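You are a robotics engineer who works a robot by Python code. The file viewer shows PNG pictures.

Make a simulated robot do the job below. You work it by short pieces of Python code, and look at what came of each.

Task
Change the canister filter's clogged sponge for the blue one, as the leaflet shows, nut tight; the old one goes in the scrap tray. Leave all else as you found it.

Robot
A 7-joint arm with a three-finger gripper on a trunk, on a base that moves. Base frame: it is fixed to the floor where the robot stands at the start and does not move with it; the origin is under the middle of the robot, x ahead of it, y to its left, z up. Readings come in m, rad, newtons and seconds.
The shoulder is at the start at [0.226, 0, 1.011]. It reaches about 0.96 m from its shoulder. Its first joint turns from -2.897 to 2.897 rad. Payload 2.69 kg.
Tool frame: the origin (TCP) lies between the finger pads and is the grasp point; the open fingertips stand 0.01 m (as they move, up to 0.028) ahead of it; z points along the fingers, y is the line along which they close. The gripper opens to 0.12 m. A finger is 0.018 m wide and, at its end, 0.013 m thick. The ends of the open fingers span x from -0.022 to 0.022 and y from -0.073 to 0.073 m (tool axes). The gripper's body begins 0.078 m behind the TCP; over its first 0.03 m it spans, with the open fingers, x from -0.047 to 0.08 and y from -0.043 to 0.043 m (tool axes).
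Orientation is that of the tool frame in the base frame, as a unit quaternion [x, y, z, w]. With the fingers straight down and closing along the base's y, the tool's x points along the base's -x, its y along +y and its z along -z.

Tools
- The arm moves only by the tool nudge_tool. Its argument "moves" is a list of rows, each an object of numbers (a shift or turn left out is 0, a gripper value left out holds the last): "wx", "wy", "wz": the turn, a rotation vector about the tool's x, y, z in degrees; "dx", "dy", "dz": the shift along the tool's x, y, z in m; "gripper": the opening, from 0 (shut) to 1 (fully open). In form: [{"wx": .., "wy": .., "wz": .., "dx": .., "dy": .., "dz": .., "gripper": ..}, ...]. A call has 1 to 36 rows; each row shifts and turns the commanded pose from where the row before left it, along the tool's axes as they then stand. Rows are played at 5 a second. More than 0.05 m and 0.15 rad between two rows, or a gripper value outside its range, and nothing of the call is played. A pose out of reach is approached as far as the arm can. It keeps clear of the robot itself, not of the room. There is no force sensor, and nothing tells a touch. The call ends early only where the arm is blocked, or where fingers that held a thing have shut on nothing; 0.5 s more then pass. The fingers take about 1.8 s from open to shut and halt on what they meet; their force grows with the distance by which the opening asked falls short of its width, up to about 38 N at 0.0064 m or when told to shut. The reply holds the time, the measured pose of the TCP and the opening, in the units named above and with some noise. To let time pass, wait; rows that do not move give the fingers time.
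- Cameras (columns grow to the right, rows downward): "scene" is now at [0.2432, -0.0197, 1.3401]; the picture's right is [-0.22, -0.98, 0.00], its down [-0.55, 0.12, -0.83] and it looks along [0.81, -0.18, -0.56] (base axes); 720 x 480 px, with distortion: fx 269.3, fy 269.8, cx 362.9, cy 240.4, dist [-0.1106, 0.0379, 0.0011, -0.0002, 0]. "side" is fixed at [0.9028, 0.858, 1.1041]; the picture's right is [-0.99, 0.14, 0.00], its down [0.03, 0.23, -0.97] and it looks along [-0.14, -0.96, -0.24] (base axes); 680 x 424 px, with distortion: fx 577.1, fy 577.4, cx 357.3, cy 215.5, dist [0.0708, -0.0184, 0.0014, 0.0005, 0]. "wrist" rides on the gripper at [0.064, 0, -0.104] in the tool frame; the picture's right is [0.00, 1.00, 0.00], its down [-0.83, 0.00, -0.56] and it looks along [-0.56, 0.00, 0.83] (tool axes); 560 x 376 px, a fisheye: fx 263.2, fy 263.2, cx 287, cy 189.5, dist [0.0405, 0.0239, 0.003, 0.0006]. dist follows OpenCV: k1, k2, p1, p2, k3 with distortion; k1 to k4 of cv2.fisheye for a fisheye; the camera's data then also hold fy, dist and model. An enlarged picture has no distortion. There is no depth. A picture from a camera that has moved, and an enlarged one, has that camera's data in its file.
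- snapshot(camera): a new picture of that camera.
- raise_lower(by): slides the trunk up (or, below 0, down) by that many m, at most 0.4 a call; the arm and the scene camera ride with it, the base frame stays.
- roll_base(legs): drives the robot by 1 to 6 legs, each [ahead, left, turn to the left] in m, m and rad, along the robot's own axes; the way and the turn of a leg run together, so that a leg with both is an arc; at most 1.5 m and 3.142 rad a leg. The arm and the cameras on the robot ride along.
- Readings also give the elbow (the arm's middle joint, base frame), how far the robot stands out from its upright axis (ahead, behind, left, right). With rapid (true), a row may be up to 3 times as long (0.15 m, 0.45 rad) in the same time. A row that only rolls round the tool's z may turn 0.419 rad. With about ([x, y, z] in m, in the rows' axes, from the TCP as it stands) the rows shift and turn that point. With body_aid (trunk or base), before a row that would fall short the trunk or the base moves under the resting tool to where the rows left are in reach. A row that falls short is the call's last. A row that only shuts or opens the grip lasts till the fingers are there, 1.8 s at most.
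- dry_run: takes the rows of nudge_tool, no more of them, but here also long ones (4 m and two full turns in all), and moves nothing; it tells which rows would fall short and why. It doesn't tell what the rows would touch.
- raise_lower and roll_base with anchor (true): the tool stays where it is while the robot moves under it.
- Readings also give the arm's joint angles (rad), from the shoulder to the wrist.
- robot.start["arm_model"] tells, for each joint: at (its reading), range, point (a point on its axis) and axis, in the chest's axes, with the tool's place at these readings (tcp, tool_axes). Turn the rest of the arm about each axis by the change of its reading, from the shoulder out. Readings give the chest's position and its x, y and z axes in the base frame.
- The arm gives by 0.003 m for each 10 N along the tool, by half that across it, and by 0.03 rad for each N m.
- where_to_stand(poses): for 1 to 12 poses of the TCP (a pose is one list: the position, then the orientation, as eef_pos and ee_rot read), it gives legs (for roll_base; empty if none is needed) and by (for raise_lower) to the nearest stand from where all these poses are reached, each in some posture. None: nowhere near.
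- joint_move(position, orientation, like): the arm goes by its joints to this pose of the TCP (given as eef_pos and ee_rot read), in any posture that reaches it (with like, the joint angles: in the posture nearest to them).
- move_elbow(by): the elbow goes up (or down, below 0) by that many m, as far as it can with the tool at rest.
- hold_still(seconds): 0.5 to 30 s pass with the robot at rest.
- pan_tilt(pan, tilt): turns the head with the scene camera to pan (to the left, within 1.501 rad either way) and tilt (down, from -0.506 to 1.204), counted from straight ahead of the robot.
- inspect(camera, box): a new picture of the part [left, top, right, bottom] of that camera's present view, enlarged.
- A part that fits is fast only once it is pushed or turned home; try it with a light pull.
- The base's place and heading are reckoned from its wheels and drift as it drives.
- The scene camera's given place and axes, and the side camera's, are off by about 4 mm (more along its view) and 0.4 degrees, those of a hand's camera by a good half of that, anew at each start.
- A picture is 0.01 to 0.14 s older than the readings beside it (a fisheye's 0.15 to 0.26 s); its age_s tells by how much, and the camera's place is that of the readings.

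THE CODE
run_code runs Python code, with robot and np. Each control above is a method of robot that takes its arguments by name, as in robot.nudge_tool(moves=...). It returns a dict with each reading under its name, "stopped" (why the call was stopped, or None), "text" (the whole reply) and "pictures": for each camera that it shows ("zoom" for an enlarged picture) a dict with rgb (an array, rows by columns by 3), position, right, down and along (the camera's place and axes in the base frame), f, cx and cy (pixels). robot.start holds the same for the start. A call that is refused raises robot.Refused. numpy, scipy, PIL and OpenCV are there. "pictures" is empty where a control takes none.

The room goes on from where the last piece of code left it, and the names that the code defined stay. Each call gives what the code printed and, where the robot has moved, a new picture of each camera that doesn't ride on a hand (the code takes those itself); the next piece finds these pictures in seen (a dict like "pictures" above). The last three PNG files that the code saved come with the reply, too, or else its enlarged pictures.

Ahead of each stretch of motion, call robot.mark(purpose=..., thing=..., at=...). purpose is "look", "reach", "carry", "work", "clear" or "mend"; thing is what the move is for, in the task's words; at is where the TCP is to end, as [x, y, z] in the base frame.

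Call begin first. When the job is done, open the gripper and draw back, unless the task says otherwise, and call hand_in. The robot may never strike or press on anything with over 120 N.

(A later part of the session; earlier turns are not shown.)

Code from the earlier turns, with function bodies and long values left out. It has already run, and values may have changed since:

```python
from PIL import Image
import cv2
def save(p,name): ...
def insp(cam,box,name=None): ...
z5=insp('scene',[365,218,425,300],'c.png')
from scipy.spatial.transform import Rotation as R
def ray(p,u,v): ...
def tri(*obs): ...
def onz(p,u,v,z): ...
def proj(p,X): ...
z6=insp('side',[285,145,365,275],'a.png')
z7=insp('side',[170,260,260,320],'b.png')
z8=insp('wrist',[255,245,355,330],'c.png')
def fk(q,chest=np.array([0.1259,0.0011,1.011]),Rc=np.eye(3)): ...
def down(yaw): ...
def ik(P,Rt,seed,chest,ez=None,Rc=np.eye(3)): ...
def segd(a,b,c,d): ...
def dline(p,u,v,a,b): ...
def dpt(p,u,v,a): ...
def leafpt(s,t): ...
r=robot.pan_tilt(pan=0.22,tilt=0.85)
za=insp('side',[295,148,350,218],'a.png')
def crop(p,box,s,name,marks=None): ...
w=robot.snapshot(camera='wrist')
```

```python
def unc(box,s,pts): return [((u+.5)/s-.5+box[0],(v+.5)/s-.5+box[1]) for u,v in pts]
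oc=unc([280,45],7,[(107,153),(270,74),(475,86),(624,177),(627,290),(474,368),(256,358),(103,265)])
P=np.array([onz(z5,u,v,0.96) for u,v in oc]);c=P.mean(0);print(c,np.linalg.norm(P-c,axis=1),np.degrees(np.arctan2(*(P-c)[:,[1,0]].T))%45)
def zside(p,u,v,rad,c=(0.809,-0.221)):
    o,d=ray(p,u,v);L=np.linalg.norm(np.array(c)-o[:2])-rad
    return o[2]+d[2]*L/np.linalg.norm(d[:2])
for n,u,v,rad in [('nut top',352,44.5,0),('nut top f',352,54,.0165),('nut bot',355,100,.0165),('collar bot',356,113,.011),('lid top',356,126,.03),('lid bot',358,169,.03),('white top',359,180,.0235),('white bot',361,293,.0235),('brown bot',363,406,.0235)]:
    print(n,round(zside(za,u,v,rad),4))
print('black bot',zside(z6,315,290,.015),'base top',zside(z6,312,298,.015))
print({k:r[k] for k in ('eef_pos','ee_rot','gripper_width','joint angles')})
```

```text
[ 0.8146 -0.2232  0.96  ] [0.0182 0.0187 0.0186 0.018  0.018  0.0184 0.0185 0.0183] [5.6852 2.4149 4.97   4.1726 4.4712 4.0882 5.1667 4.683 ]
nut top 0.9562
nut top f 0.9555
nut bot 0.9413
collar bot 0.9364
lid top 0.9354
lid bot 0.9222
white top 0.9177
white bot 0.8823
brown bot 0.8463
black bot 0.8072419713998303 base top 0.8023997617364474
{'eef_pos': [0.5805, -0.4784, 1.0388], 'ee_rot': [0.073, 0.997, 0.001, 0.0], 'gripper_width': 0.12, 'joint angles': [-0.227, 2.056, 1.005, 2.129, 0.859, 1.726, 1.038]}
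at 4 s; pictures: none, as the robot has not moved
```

```python
from scipy.spatial.transform import Slerp
last=r
def pose(): return np.array(last['eef_pos']),R.from_quat(last['ee_rot'])
def yawof(Rt):
    x=Rt.as_matrix()[:,0];return np.degrees(np.arctan2(-x[1],-x[0]))
def st(r=None):
    r=r or last;Rt=R.from_quat(r['ee_rot'])
    print('t',r['time'],'pos',r['eef_pos'],'yaw %.1f'%yawof(Rt),'zax',Rt.as_matrix()[:2,2].round(3),'w',r['gripper_width'],'q',r['joint angles'],'elb',r['elbow'],'chz',r['chest position'][2],'stop',r['stopped'])
def path(pts,rad=0.04):
    pts=[np.array(p,float) for p in pts];out=[pts[0]]
    for i in range(1,len(pts)-1):
        a,b,c=pts[i-1],pts[i],pts[i+1]
        rr=rad[i-1] if hasattr(rad,'__len__') else rad
        la,lc=np.linalg.norm(a-b),np.linalg.norm(c-b)
        A=b+(a-b)/la*min(rr,la*(0.5 if i>1 else 1));C=b+(c-b)/lc*min(rr,lc*(0.5 if i<len(pts)-2 else 1))
        for t in np.linspace(0,1,15): out.append((1-t)**2*A+2*t*(1-t)*b+t*t*C)
    out.append(pts[-1]);out=np.array(out)
    s=np.r_[0,np.cumsum(np.linalg.norm(np.diff(out,axis=0),axis=1))]
    return out,s
def mkrows(wps,yaw=None,grip=None,v=0.04,rad=0.04,n=None,rot_span=(0,1),grip_at=0.0,Rt=None,p0=None,R0=None):
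    if p0 is None: p0,R0=pose()
    if Rt is None: Rt=down(yaw) if yaw is not None else R0
    out,s=path([p0]+list(wps),rad);L=s[-1]
    rv=(R0.inv()*Rt).as_rotvec()
    N=n or max(2,int(np.ceil(L/v)))
    while True:
        t=np.arange(1,N+1)/N
        a=0.3;vm=1/(1-a)
        e=np.where(t<a,vm*t*t/(2*a),np.where(t>1-a,1-vm*(1-t)**2/(2*a),vm*(t-a/2)))
        rows=[];p,Rp=p0,R0;ok=True
        for ei in e:
            q=np.array([np.interp(ei*L,s,out[:,k]) for k in range(3)]) if L>1e-9 else p0
            fr=np.clip((ei-rot_span[0])/(rot_span[1]-rot_span[0]),0,1)
            Rq=R0*R.from_rotvec(rv*fr)
            d=Rp.inv().apply(q-p);w=(Rp.inv()*Rq).as_rotvec()
            if np.linalg.norm(d)>0.049 or np.linalg.norm(w)>0.148: ok=False
            row=dict(dx=float(d[0]),dy=float(d[1]),dz=float(d[2]),wx=float(np.degrees(w[0])),wy=float(np.degrees(w[1])),wz=float(np.degrees(w[2])))
            if grip is not None and ei>=grip_at: row['gripper']=float(grip/0.12)
            rows.append(row);p,Rp=q,Rq
        if ok: return rows
        N+=1
def play(rows,**k):
    global last
    last=robot.nudge_tool(moves=rows,**k);st();return last
def go(*wps,**k): return play(mkrows(wps,**k))
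def grip(w): return play([dict(gripper=float(w/0.12))])
def mark(p,t,at): robot.mark(purpose=p,thing=t,at=[round(float(x),4) for x in at])
def snap(cam,name=None):
    p=robot.snapshot(camera=cam)['pictures'][cam]
    if name: save(p,name)
    return p
mark('reach','nut',[0.811,-0.222,0.968])
rows=mkrows([[0.78,-0.256,1.045],[0.811,-0.222,1.015]],yaw=-18,grip=0.058,v=0.035)
print(len(rows),robot.dry_run(moves=rows)['text'])
play(rows);print(last['text'])
W1=snap('wrist','a.png')
zb=insp('side',[270,70,380,190],'b.png')
```

```text
11 every row is in reach
t 6.2 pos [0.8114, -0.2215, 1.0149] yaw -17.8 zax [-0.002  0.   ] w 0.0584 q [-1.196, 1.906, 1.052, 2.107, 1.004, 1.808, 2.238] elb [0.6614, 0.0907, 1.1472] chz 1.0105 stop None
time: 6.2
eef_pos: [0.8114, -0.2215, 1.0149]
ee_rot: [0.155, 0.988, 0.0, -0.001]
gripper_width: 0.0584
joint angles: [-1.196, 1.906, 1.052, 2.107, 1.004, 1.808, 2.238]
elbow: [0.6614, 0.0907, 1.1472]
joints allow a turn about the tool's z of: [0.873, -0.698]
trunk travel left (down, up): [-0.588, 0.025]
robot x, y, heading: [0.2471, -0.1491, -0.148]
stands out: [0.618, 0.306, 0.368, 0.306]
chest position: [0.3695, -0.1687, 1.0105]
chest axes: [[0.9894, -0.1449, 0.0001], [0.1449, 0.9894, 0.0], [-0.0001, 0.0, 1.0]]
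head pan, tilt: [0.22, 0.848]
at 6 s; pictures: scene, side, a.png, b.png
```

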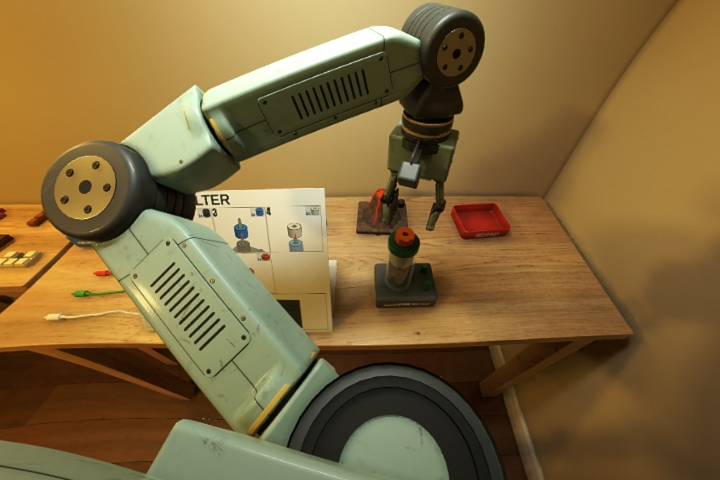

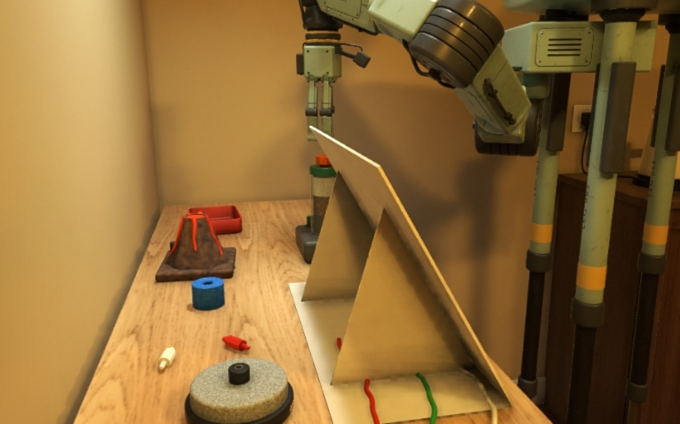

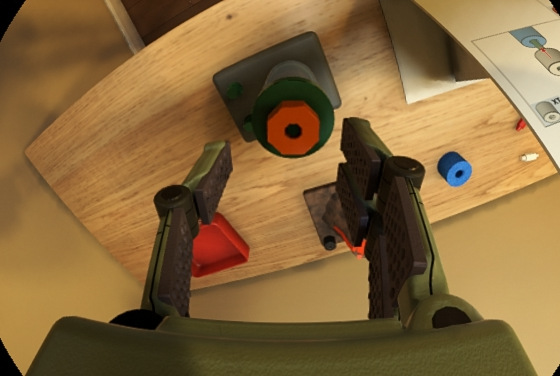

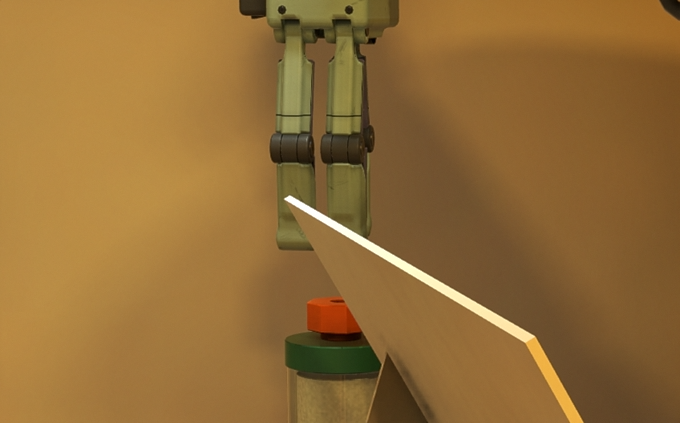

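```python
S2=seen['scene']
for a in (-40,-90,-180,-290,40):
    print(a,robot.dry_run(moves=[dict(dz=0.047)]+[dict(wz=a/15)]*15)['text'])
zw1=insp('wrist',[243,80,343,170],'a.png');print({k:v for k,v in zw1.items() if k!='rgb'})
zs1=insp('scene',[370,190,450,310],'b.png');print({k:v for k,v in zs1.items() if k!='rgb'})
zwb=insp('wrist',[430,145,480,195],'c.png');print({k:v for k,v in zwb.items() if k!='rgb'})
print('tip z side',zside(zb,292,250,0.04),zside(zb,292,250,0.03))
```

```text
-40 every row is in reach
-90 every row is in reach
-180 every row is in reach
-290 every row is in reach
40 every row is in reach
{'position': array([ 0.7492, -0.2012,  1.1181]), 'right': array([ 0.302 ,  0.9533, -0.0005]), 'down': array([ 0.7927, -0.2508,  0.5556]), 'along': array([ 0.5295, -0.1682, -0.8315]), 'f': 1383.2, 'cx': 245.3, 'cy': 638.4, 'age_s': 0.245}
{'position': array([ 0.4792, -0.1663,  1.3198]), 'right': array([ 0.0753, -0.9972,  0.    ]), 'down': array([-0.748 , -0.0565, -0.6613]), 'along': array([ 0.6594,  0.0498, -0.7501]), 'f': 1065.9, 'cx': 170.2, 'cy': 202.3, 'age_s': 0.111}
{'position': array([ 0.7492, -0.2012,  1.1181]), 'right': array([ 0.302 ,  0.9533, -0.0005]), 'down': array([ 0.7927, -0.2508,  0.5556]), 'along': array([ 0.5295, -0.1682, -0.8315]), 'f': 1999.4, 'cx': -1188.6, 'cy': 456.8, 'age_s': 0.245}
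tip z side 0.9876440673758885 0.9865275939494039
at 6 s; pictures: scene, side, a.png, b.png, c.png
```

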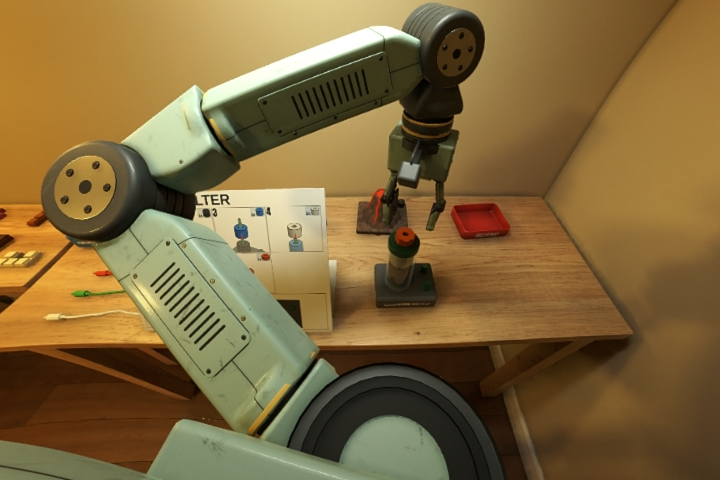

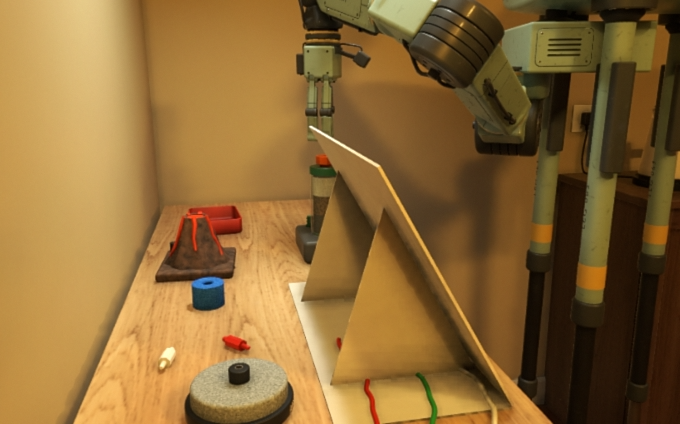

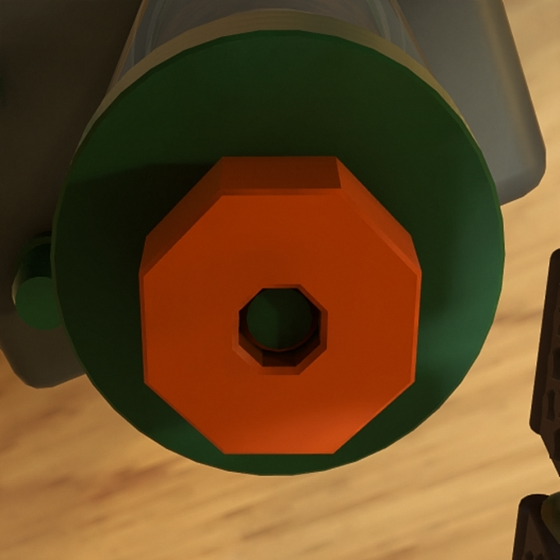

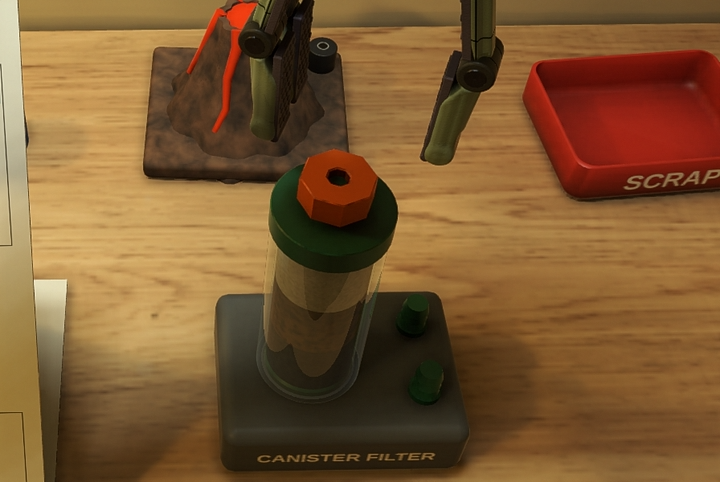

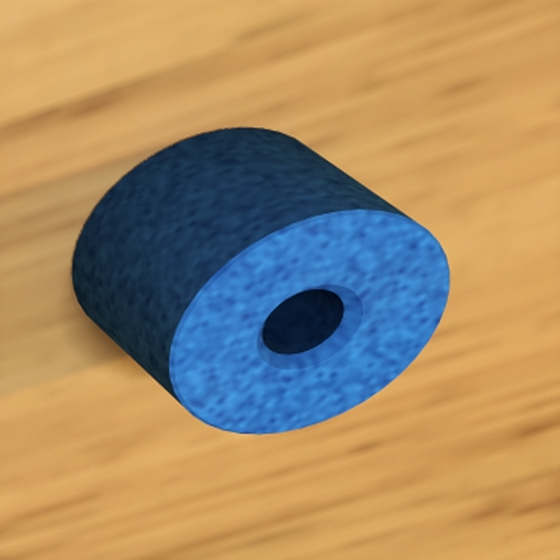

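```python
print(tri((zw1,280,329),(zs1,338,177)))
print(tri((zw1,280,329),(zs1,338,177),(za,352,44.5)))
print(tri((zw1,280,329),(za,352,44.5)))
for z in (0.954,0.957,0.96):
    P=np.array([onz(zw1,u,v,z-0.001) for u,v in [(220,188),(340,188),(422,272),(418,381),(335,454),(226,454),(144,382),(139,274)]]);c=P.mean(0)
    print(z,onz(zw1,280,329,z),c,np.linalg.norm(P-c,axis=1).mean(),(np.degrees(np.arctan2(*(P-c)[:,[1,0]].T))%45).mean(), onz(zs1,338,177,z))
print('blue',tri((zwb,310,326),(z7,288,159.5)))
zf=insp('wrist',[180,105,400,250],'a.png');print({k:v for k,v in zf.items() if k!='rgb'})
p,Rt=pose();w=0.0584
tp=[p+Rt.apply([x,y,z]) for z in (0.027,) for x,y in [(0.009,-w/2),(-0.009,-w/2),(0.022,w/2),(0.004,w/2),(-0.004,w/2),(-0.022,w/2)]]
crop(zf,[0,0,560,zf['rgb'].shape[0]],2,'a.png',[proj(zf,tp)])
crop(zs1,[220,0,520,240],3,'b.png',[proj(zs1,tp)])
crop(zb,[240,150,420,340],4,'c.png',[proj(zb,tp)])
```

```text
(array([ 0.8032, -0.2153,  0.9745]), [0.0008, 0.0008])
(array([ 0.8108, -0.2166,  0.9595]), [0.0019, 0.0049, 0.0032])
(array([ 0.8094, -0.216 ,  0.957 ]), [0.0004, 0.0004])
0.954 [ 0.811  -0.2163  0.954 ] [ 0.8113 -0.2164  0.953 ] 0.01874651679451886 5.529647890237281 [ 0.8224 -0.219   0.954 ]
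0.957 [ 0.8098 -0.2161  0.957 ] [ 0.8102 -0.2161  0.956 ] 0.018405877482686316 5.529647890237268 [ 0.8196 -0.2186  0.957 ]
0.96 [ 0.8087 -0.2158  0.96  ] [ 0.809  -0.2158  0.959 ] 0.018065238170853752 5.529647890237225 [ 0.8168 -0.2182  0.96  ]
blue (array([1.0081, 0.0062, 0.7979]), [0.0005, 0.0005])
{'position': array([ 0.7492, -0.2012,  1.1181]), 'right': array([ 0.302 ,  0.9533, -0.0005]), 'down': array([ 0.7927, -0.2508,  0.5556]), 'along': array([ 0.5295, -0.1682, -0.8315]), 'f': 616.0, 'cx': 271.4, 'cy': 311.7, 'age_s': 0.245}
at 6 s; pictures: a.png, b.png, c.png
```

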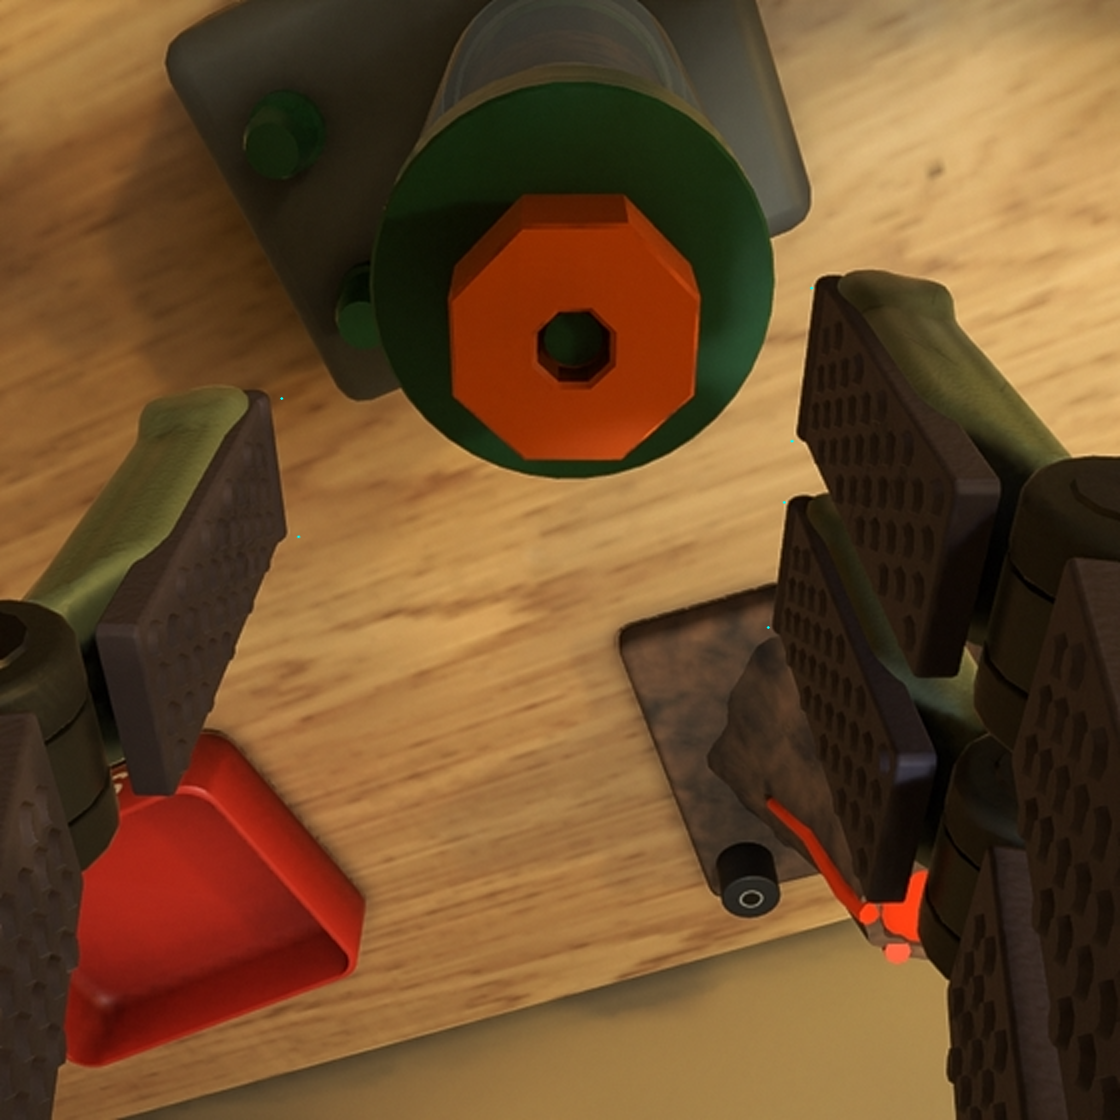

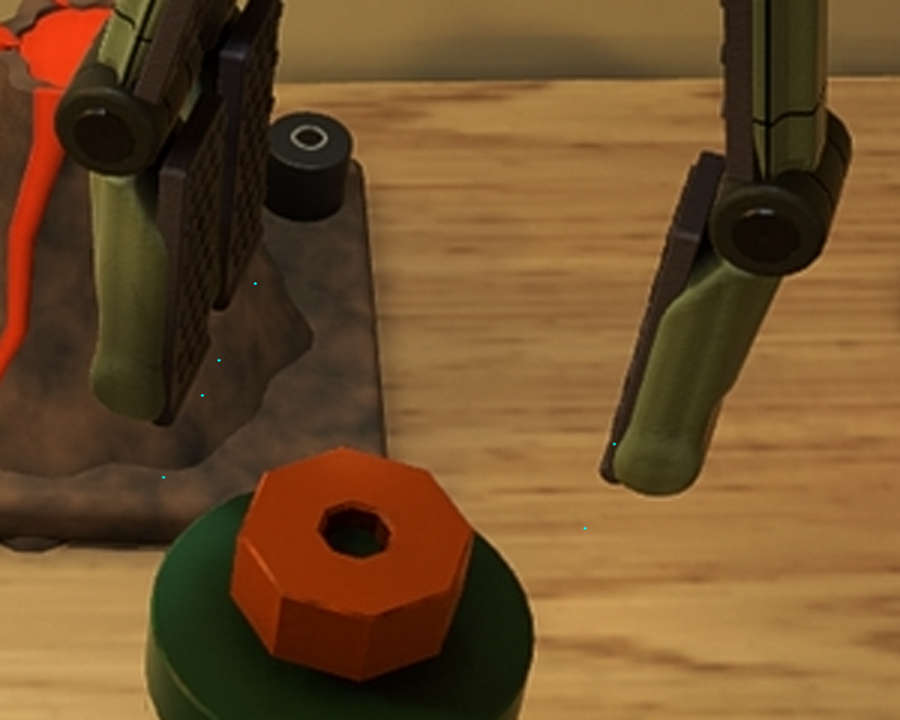

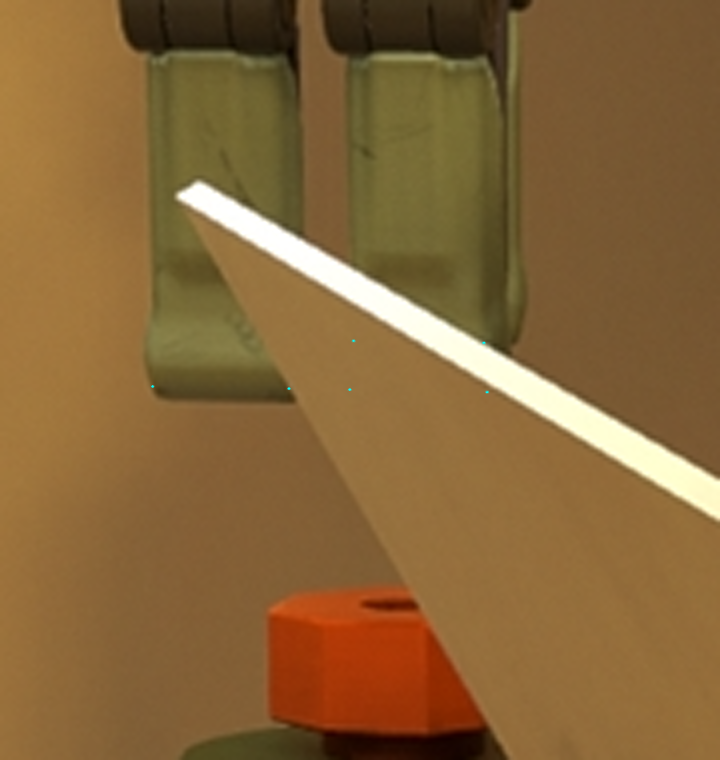

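```python
C=np.array([0.8102,-0.216])
mark('reach','nut',[*C,0.968])
go([*C,0.995],[*C,0.968],yaw=-17.3,v=0.014)
zw2=insp('wrist',[233,110,343,215],'a.png')
zb2=insp('side',[295,138,350,208],'b.png')
```

```text
t 7.3 pos [0.8094, -0.2165, 0.9666] yaw -17.8 zax [0. 0.] w 0.0584 q [-1.216, 1.836, 1.129, 2.192, 1.091, 1.754, 2.225] elb [0.6621, 0.1049, 1.1192] chz 1.0104 stop None
at 7 s; pictures: scene, side, a.png, b.png
```

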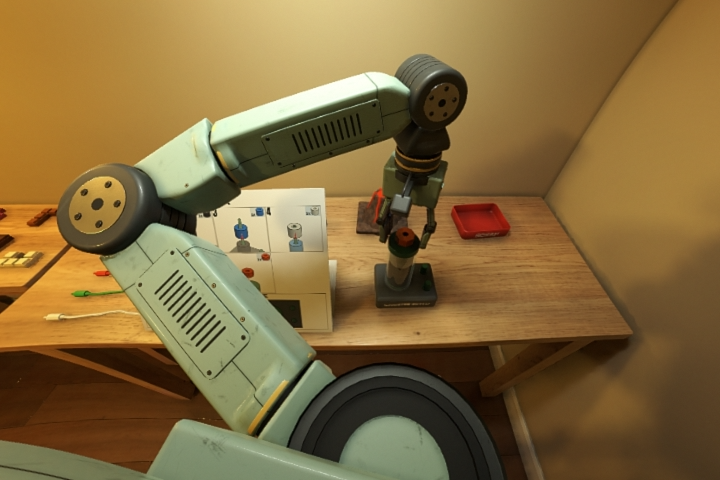

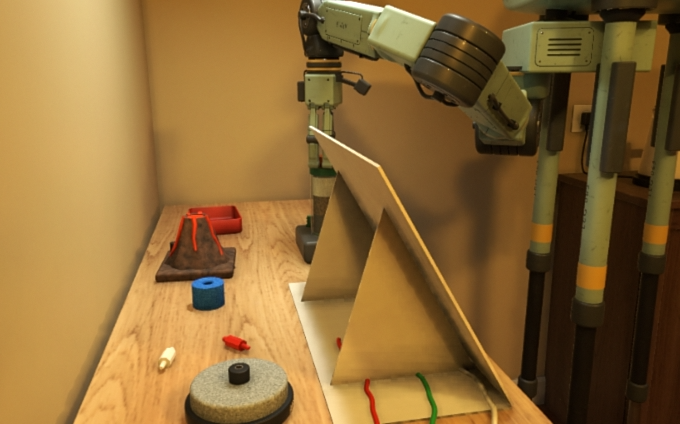

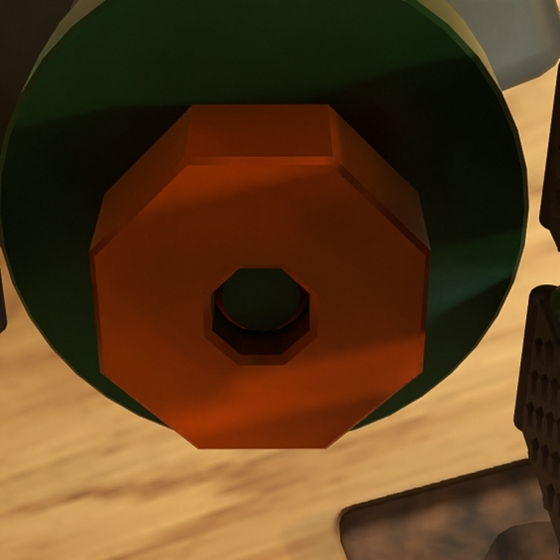

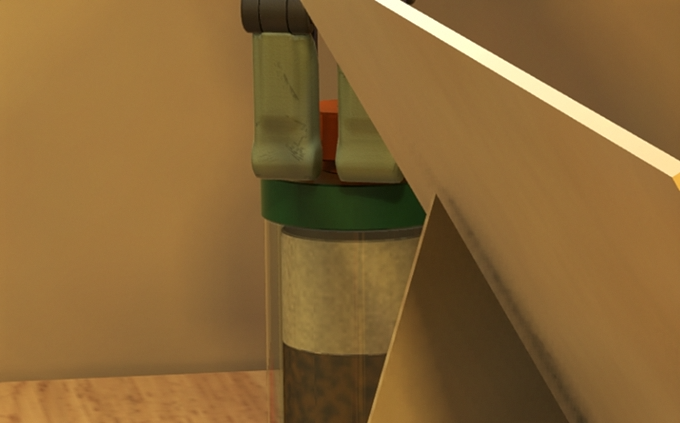

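```python
print(tri((zw1,280,329),(zw2,261,316.5)))
for z in (0.955,0.957,0.959):
    P=np.array([onz(zw2,u,v,z-0.001) for u,v in [(187,157),(333,157),(431,255),(424,373),(326,449),(198,449),(99,373),(89,255)]]);c=P.mean(0)
    print(z,onz(zw2,261,316.5,z),c,np.linalg.norm(P-c,axis=1).mean())
def campose(n=6):
    ps=[];Rs=[]
    for i in range(n):
        p=snap('wrist')
        M=np.array([p['right'],p['down'],p['along']]).T
        Rt=R.from_matrix(M@MC.T);ps.append(p['position']-Rt.apply(PC));Rs.append(Rt.as_quat())
    return np.mean(ps,0),R.from_quat(Rs).mean(),np.std(ps,0)
p,Rt=pose()
for pic,pp,RR in [(zw2,p,Rt),(zw1,np.array([0.8114,-0.2215,1.0149]),R.from_quat([0.155,0.988,0,-0.001])),(z8,np.array([0.3781,-0.2761,1.0386]),R.from_quat([0.001,1,0,0]))]:
    print(RR.inv().apply(pic['position']-pp),RR.inv().apply(pic['along']),RR.inv().apply(pic['right']))
for i in range(3): print(snap('wrist')['position'])
```

```text
(array([ 0.8095, -0.2163,  0.9575]), [0.0003, 0.0003])
0.955 [ 0.8107 -0.217   0.955 ] [ 0.811  -0.2171  0.954 ] 0.018435524529632062
0.957 [ 0.8096 -0.2166  0.957 ] [ 0.8099 -0.2167  0.956 ] 0.018117396410052555
0.959 [ 0.8085 -0.2163  0.959 ] [ 0.8089 -0.2164  0.958 ] 0.017799268290473062
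[ 0.063   0.0009 -0.1033] [-0.5562  0.0039  0.831 ] [ 0.0058  1.0001 -0.0009]
[ 0.0656  0.0002 -0.1031] [-0.5572  0.0023  0.8304] [0.0044 1.     0.0002]
[ 0.0616 -0.0002 -0.103 ] [-0.555   0.0034  0.8318] [0.0062 1.     0.0001]
[ 0.7497 -0.1964  1.0699]
[ 0.7497 -0.1964  1.0699]
[ 0.7497 -0.1964  1.0699]
at 7 s; pictures: none, as the robot has not moved
```

```python
SB=[295,138,350,208];WB=[233,110,343,215];CB=[370,190,450,310]
zs_ref=insp('scene',CB)
mark('work','nut',[*C,0.968])
grip(0.0)
zw3=insp('wrist',WB)
play([dict(wz=-a,dz=-a/360*0.003) for a in (6,12,18,20,20,14)])
zw4=insp('wrist',WB);zb4=insp('side',SB,'b.png');zs4=insp('scene',CB,'c.png')
Image.fromarray(np.hstack([zw3['rgb'],zw4['rgb']])).save('a.png')
print(zw3['position'],zw4['position'])
```

```text
t 9.0 pos [0.8094, -0.217, 0.9662] yaw -17.2 zax [-0.002 -0.002] w 0.0329 q [-1.216, 1.836, 1.129, 2.194, 1.091, 1.752, 2.217] elb [0.6629, 0.1032, 1.1214] chz 1.0103 stop None
t 10.8 pos [0.8091, -0.2165, 0.967] yaw 72.3 zax [ 0.001 -0.004] w 0.0329 q [-1.272, 1.95, 1.171, 2.192, 1.033, 1.648, 0.716] elb [0.6433, 0.1006, 1.1548] chz 1.0104 stop None
[ 0.7495 -0.1964  1.0698] [ 0.7901 -0.2767  1.0705]
at 11 s; pictures: scene, side, b.png, c.png, a.png
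```

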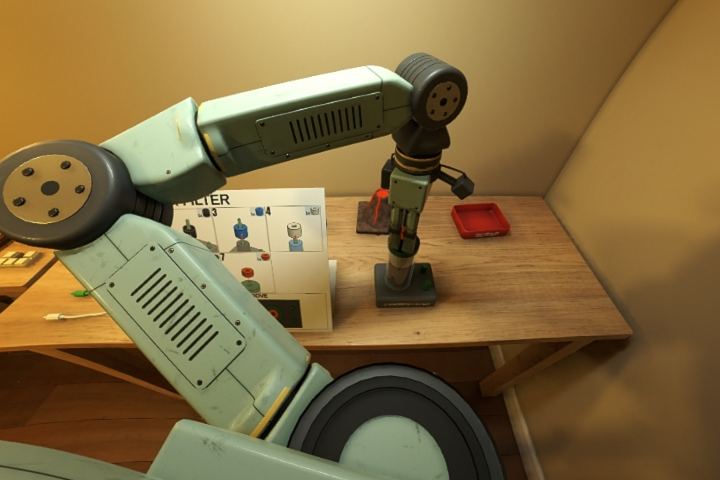

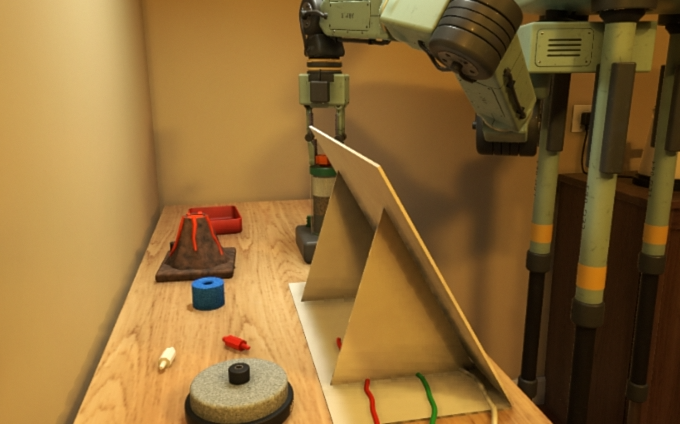

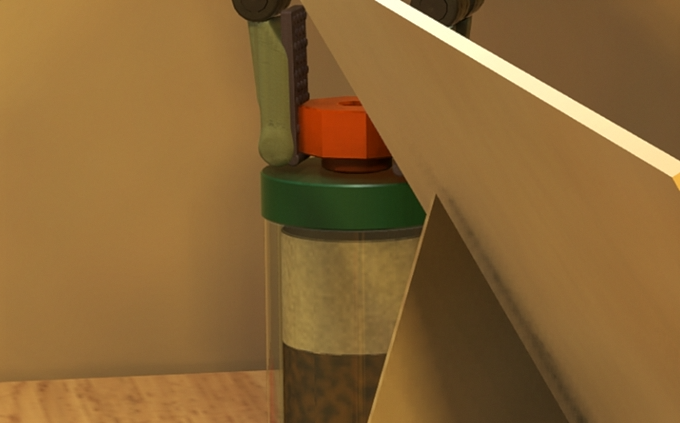

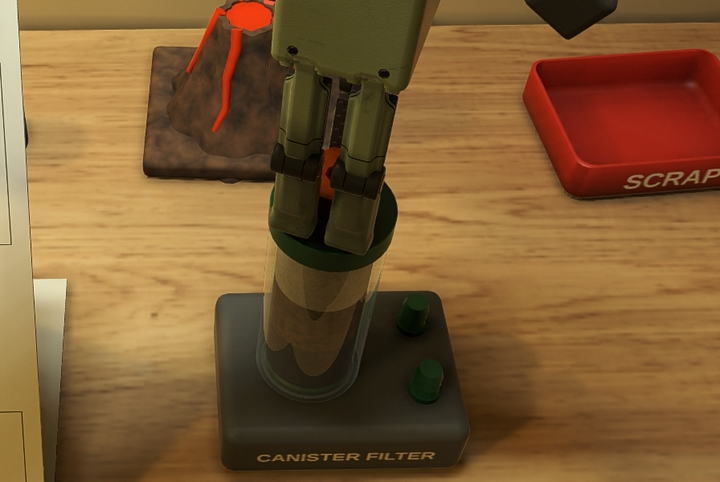

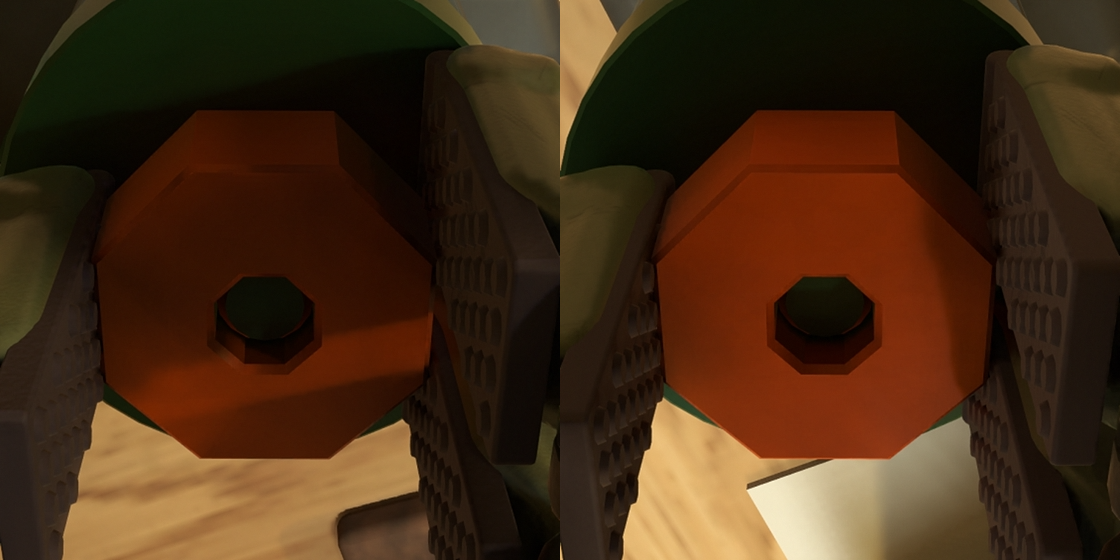

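```python
def turnrows(total,pitch=0.003,vmax=23,grip=None):
    # total>0: clockwise from above (tool +z); tool advances by pitch
    A=abs(total);n=int(np.ceil(A/vmax+1.0))
    wts=np.ones(n);wts[0]=wts[-1]=0.5
    a=wts/wts.sum()*total
    rows=[dict(wz=float(x),dz=float(x/360*pitch)) for x in a]
    if grip is not None:
        for r_ in rows:r_['gripper']=grip/0.12
    return rows
for a in (-200,-210,-220): print(a,robot.dry_run(moves=turnrows(a))['text'])
play(turnrows(-205));print(last['text'])
zw5=insp('wrist',WB,'a.png');zb5=insp('side',SB,'b.png');print(zw5['position'])
```

```text
-200 every row is in reach
-210 every row is in reach
-220 would fall short: row 11 (row 11: the arm would meet the robot's body; short by 0.0 m and 0.07 rad; another posture of the arm reaches the last pose; with body_aid the robot looks for a place from which the rows are in reach)
t 13.4 pos [0.8108, -0.2171, 0.9689] yaw -82.5 zax [0. 0.] w 0.0329 q [-1.293, 2.0, 1.185, 2.189, 1.002, 1.607, -2.841] elb [0.6313, 0.0979, 1.172] chz 1.0094 stop None
time: 13.4
eef_pos: [0.8108, -0.2171, 0.9689]
ee_rot: [0.659, 0.752, 0.0, 0.0]
gripper_width: 0.0329
joint angles: [-1.293, 2.0, 1.185, 2.189, 1.002, 1.607, -2.841]
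elbow: [0.6313, 0.0979, 1.172]
joints allow a turn about the tool's z of: [5.934, -0.175]
trunk travel left (down, up): [-0.588, 0.025]
robot x, y, heading: [0.2471, -0.149, -0.148]
stands out: [0.618, 0.306, 0.374, 0.306]
chest position: [0.3702, -0.1679, 1.0094]
chest axes: [[0.9895, -0.1448, -0.0004], [0.1448, 0.9895, 0.0003], [0.0004, -0.0003, 1.0]]
head pan, tilt: [0.22, 0.848]
[ 0.8014 -0.1524  1.0713]
at 13 s; pictures: scene, side, a.png, b.png
```

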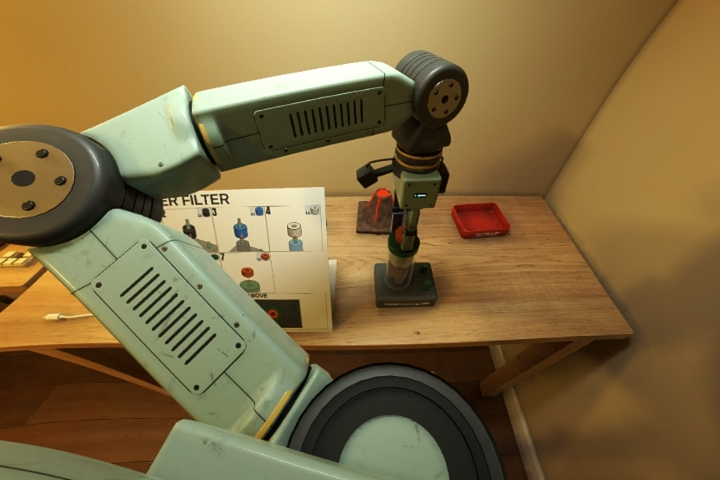

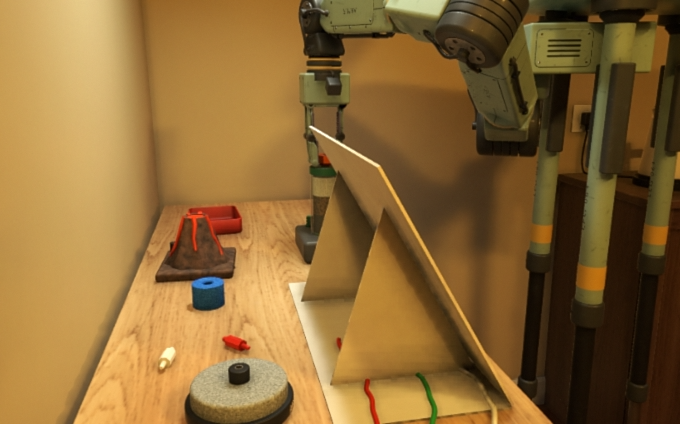

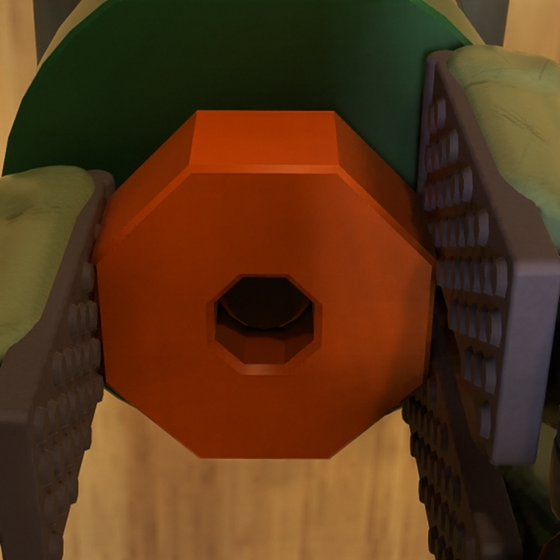

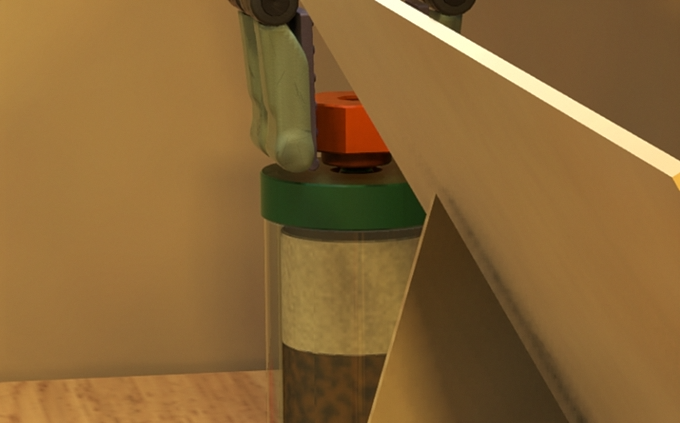

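```python
def nutheight(p,cols=(326,338)):
    im=p['rgb'].astype(float)
    red=(im[...,0]-im[...,1])/(im[...,0]+im[...,1]+1)
    prof=red[:,cols[0]:cols[1]].mean(1)
    i=np.argmax(prof>0.42)
    lo=prof[i-6:i-3].mean();hi=prof[i+3:i+5].mean();m=(lo+hi)/2
    j=i-4
    while prof[j+1]<m:j+=1
    v=j+(m-prof[j])/(prof[j+1]-prof[j])
    return v,zside(p,332,v,-0.016,C)
for p_ in (za,zb4,zb5): print(nutheight(p_))
ims=[]
for p_,o in ((za,-60),(zb4,0),(zb5,0)):
    ims.append(cv2.resize(p_['rgb'][80+o:200+o,290:410],None,fx=4,fy=4,interpolation=cv2.INTER_CUBIC))
print(za['cy'],zb4['cy'],za['f'],zb4['f'])
Image.fromarray(np.hstack(ims)).save('a.png')
```

```text
(np.float64(53.7993112276739), np.float64(0.9518115401439589))
(np.float64(109.53845388203747), np.float64(0.9532074778774606))
(np.float64(106.04286220238562), np.float64(0.9543071121779728))
408.3 468.9 3494.5 3498.7
at 13 s; pictures: a.png
```

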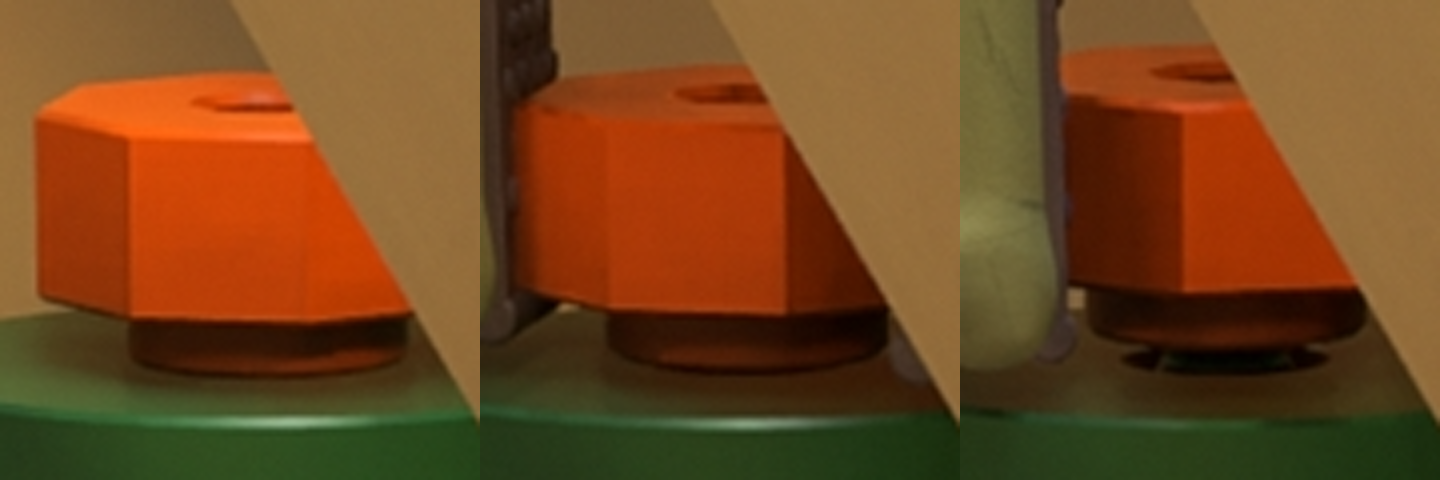

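```python
def strip(ps,name,box=(290,60,410,200),s=4):
    l,t,r_,b=box
    Image.fromarray(np.hstack([cv2.resize(p_['rgb'][t:b,l:r_],None,fx=s,fy=s,interpolation=cv2.INTER_CUBIC) for p_ in ps])).save(name)
play([dict(dz=-0.0015)])
zb6=insp('side',SB);strip([zb5,zb6],'a.png',box=(250,60,410,260))
```

```text
t 13.9 pos [0.8111, -0.2169, 0.9689] yaw -82.3 zax [-0.001 -0.004] w 0.0329 q [-1.293, 2.0, 1.185, 2.187, 1.0, 1.607, -2.84] elb [0.6313, 0.0979, 1.172] chz 1.0093 stop None
at 14 s; pictures: scene, side, a.png
```

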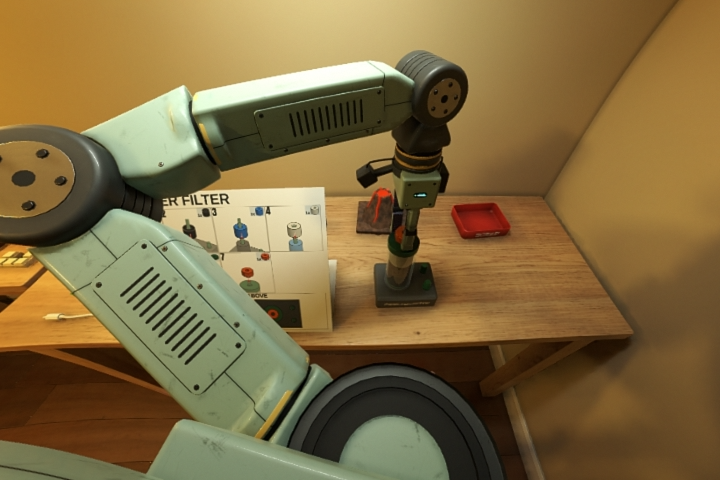

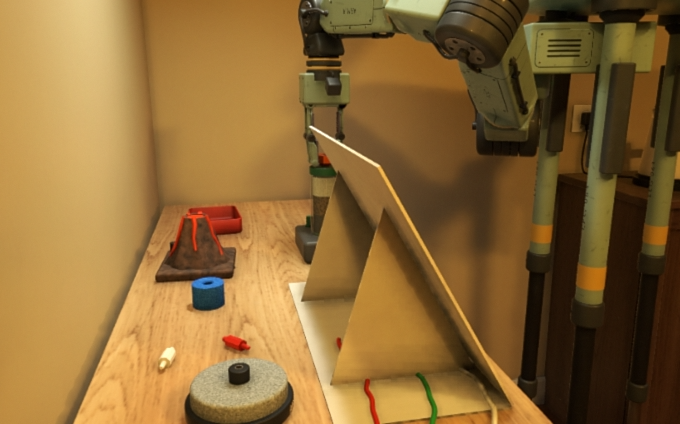

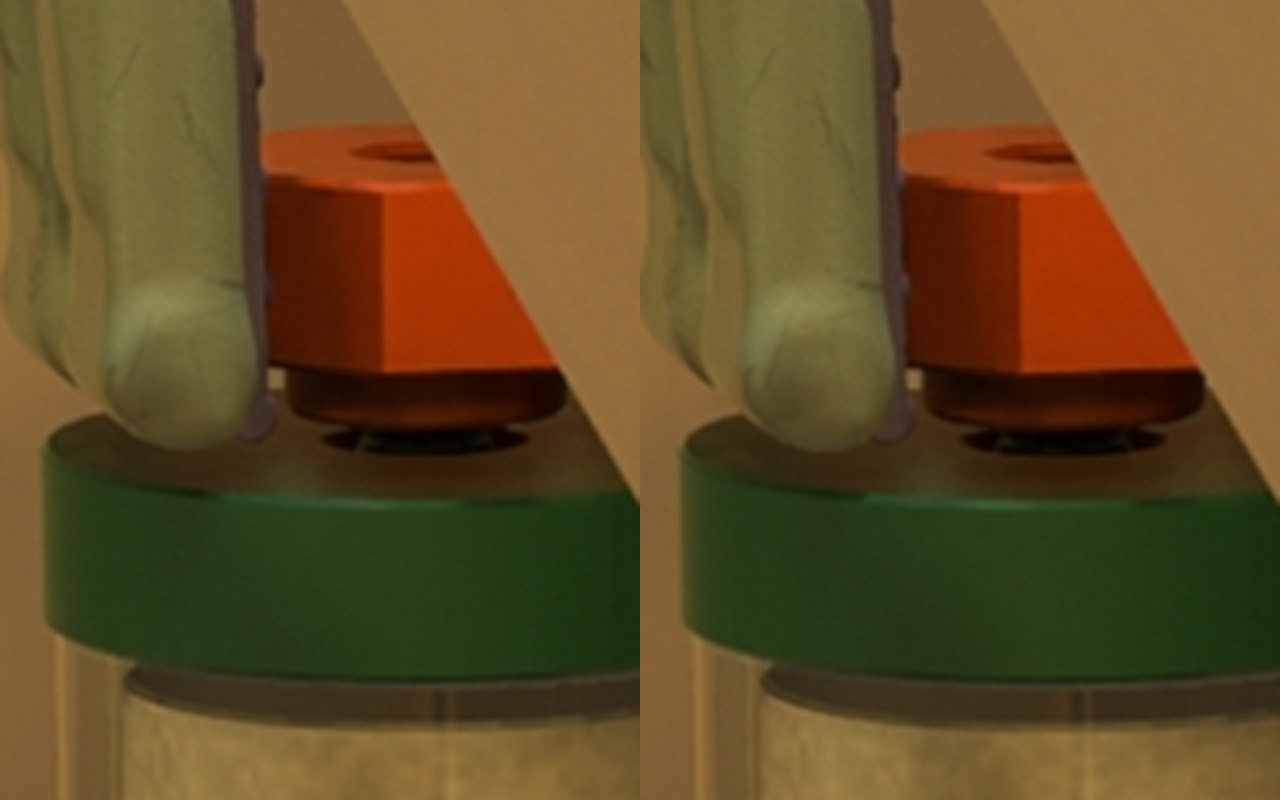

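```python
mark('work','nut',[*C,0.971])
play([dict(gripper=0.048/0.12)]+turnrows(315,pitch=0.0008))
zw6=insp('wrist',WB,'a.png');zb7=insp('side',SB);strip([zb6,zb7],'b.png',box=(250,60,410,260))
print(zw6['position'])
```

```text
t 18.0 pos [0.8099, -0.2141, 0.972] yaw -37.9 zax [-0.003 -0.001] w 0.048 q [-1.194, 1.791, 1.096, 2.185, 1.103, 1.81, 2.555] elb [0.6694, 0.1032, 1.1033] chz 1.0099 stop None
[ 0.7603 -0.1752  1.0738]
at 18 s; pictures: scene, side, a.png, b.png
```

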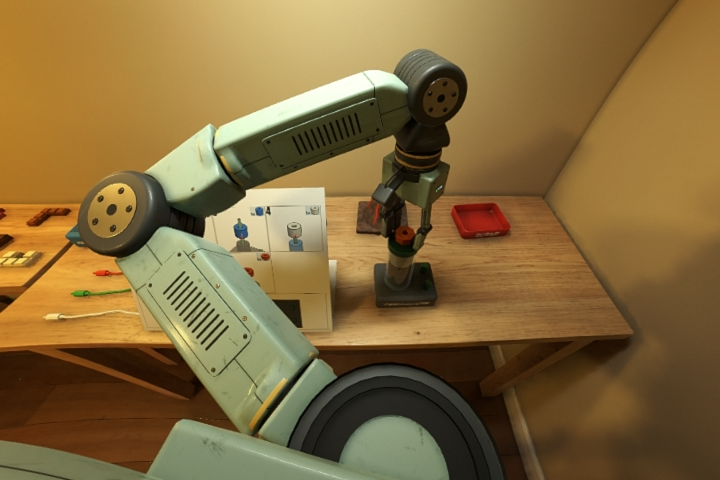

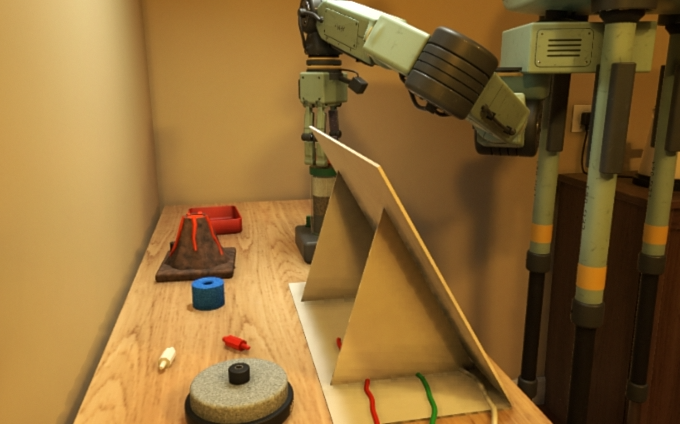

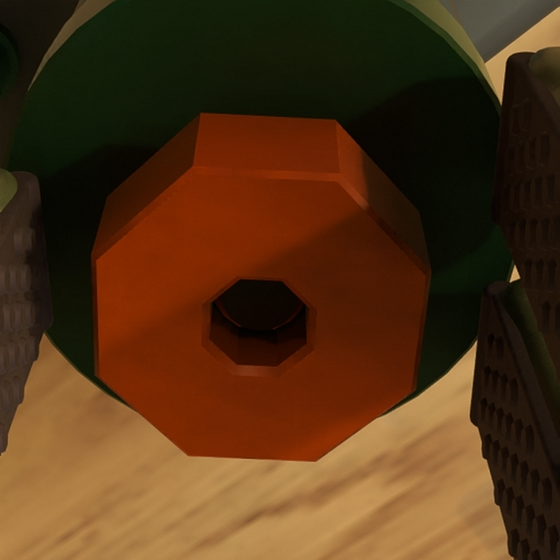

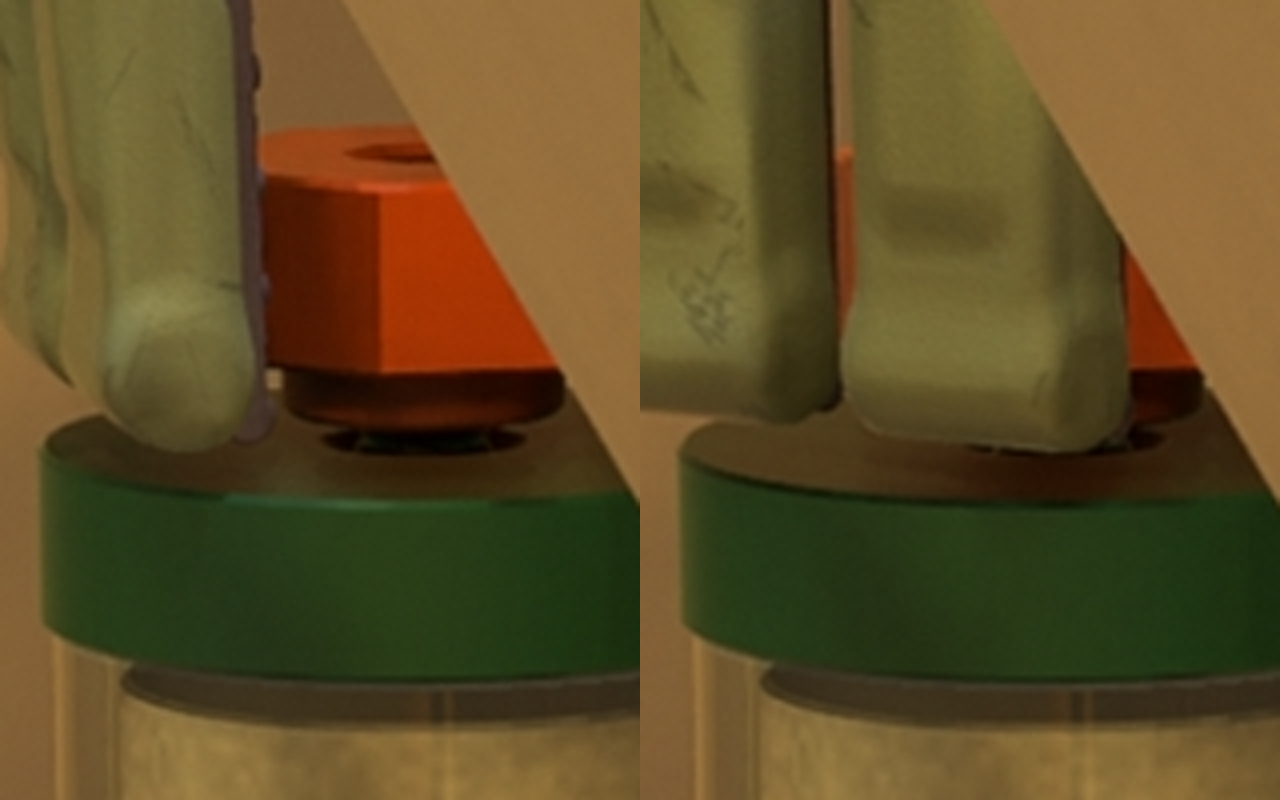

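```python
C=np.array([0.810,-0.216])
cmdP=np.array([*C,0.9705]);cmdR=down(-37.5)
def pose(): return cmdP.copy(),cmdR
def play(rows,**k):
    global last,cmdP,cmdR
    last=robot.nudge_tool(moves=rows,**k)
    for r_ in rows:
        cmdP=cmdP+cmdR.apply([r_.get('dx',0),r_.get('dy',0),r_.get('dz',0)])
        cmdR=cmdR*R.from_rotvec(np.radians([r_.get('wx',0),r_.get('wy',0),r_.get('wz',0)]))
    st();e=np.array(last['eef_pos'])-cmdP
    print('   cmd',cmdP,'yaw %.1f'%yawof(cmdR),'err mm',(e*1000).round(1))
    if last['stopped'] or np.linalg.norm(e)>0.008: print(last['text']);raise RuntimeError('stopped or off')
    return last
rows=turnrows(-315)
for r_ in rows[-3:]: r_['dz']-=0.0005
mark('work','nut',[*C,0.9746])
play([dict(gripper=0)]+rows)
zw7=insp('wrist',WB,'a.png');zb8=insp('side',SB);strip([zb6,zb8],'b.png',box=(250,60,410,260))
```

```text
t 22.3 pos [0.8092, -0.2145, 0.9732] yaw -82.1 zax [-0.001 -0.002] w 0.0331 q [-1.288, 1.995, 1.178, 2.18, 1.002, 1.621, -2.845] elb [0.6308, 0.0984, 1.1697] chz 1.0123 stop None
   cmd [ 0.81   -0.216   0.9746] yaw -82.5 err mm [-0.8  1.5 -1.4]
at 22 s; pictures: scene, side, a.png, b.png
```

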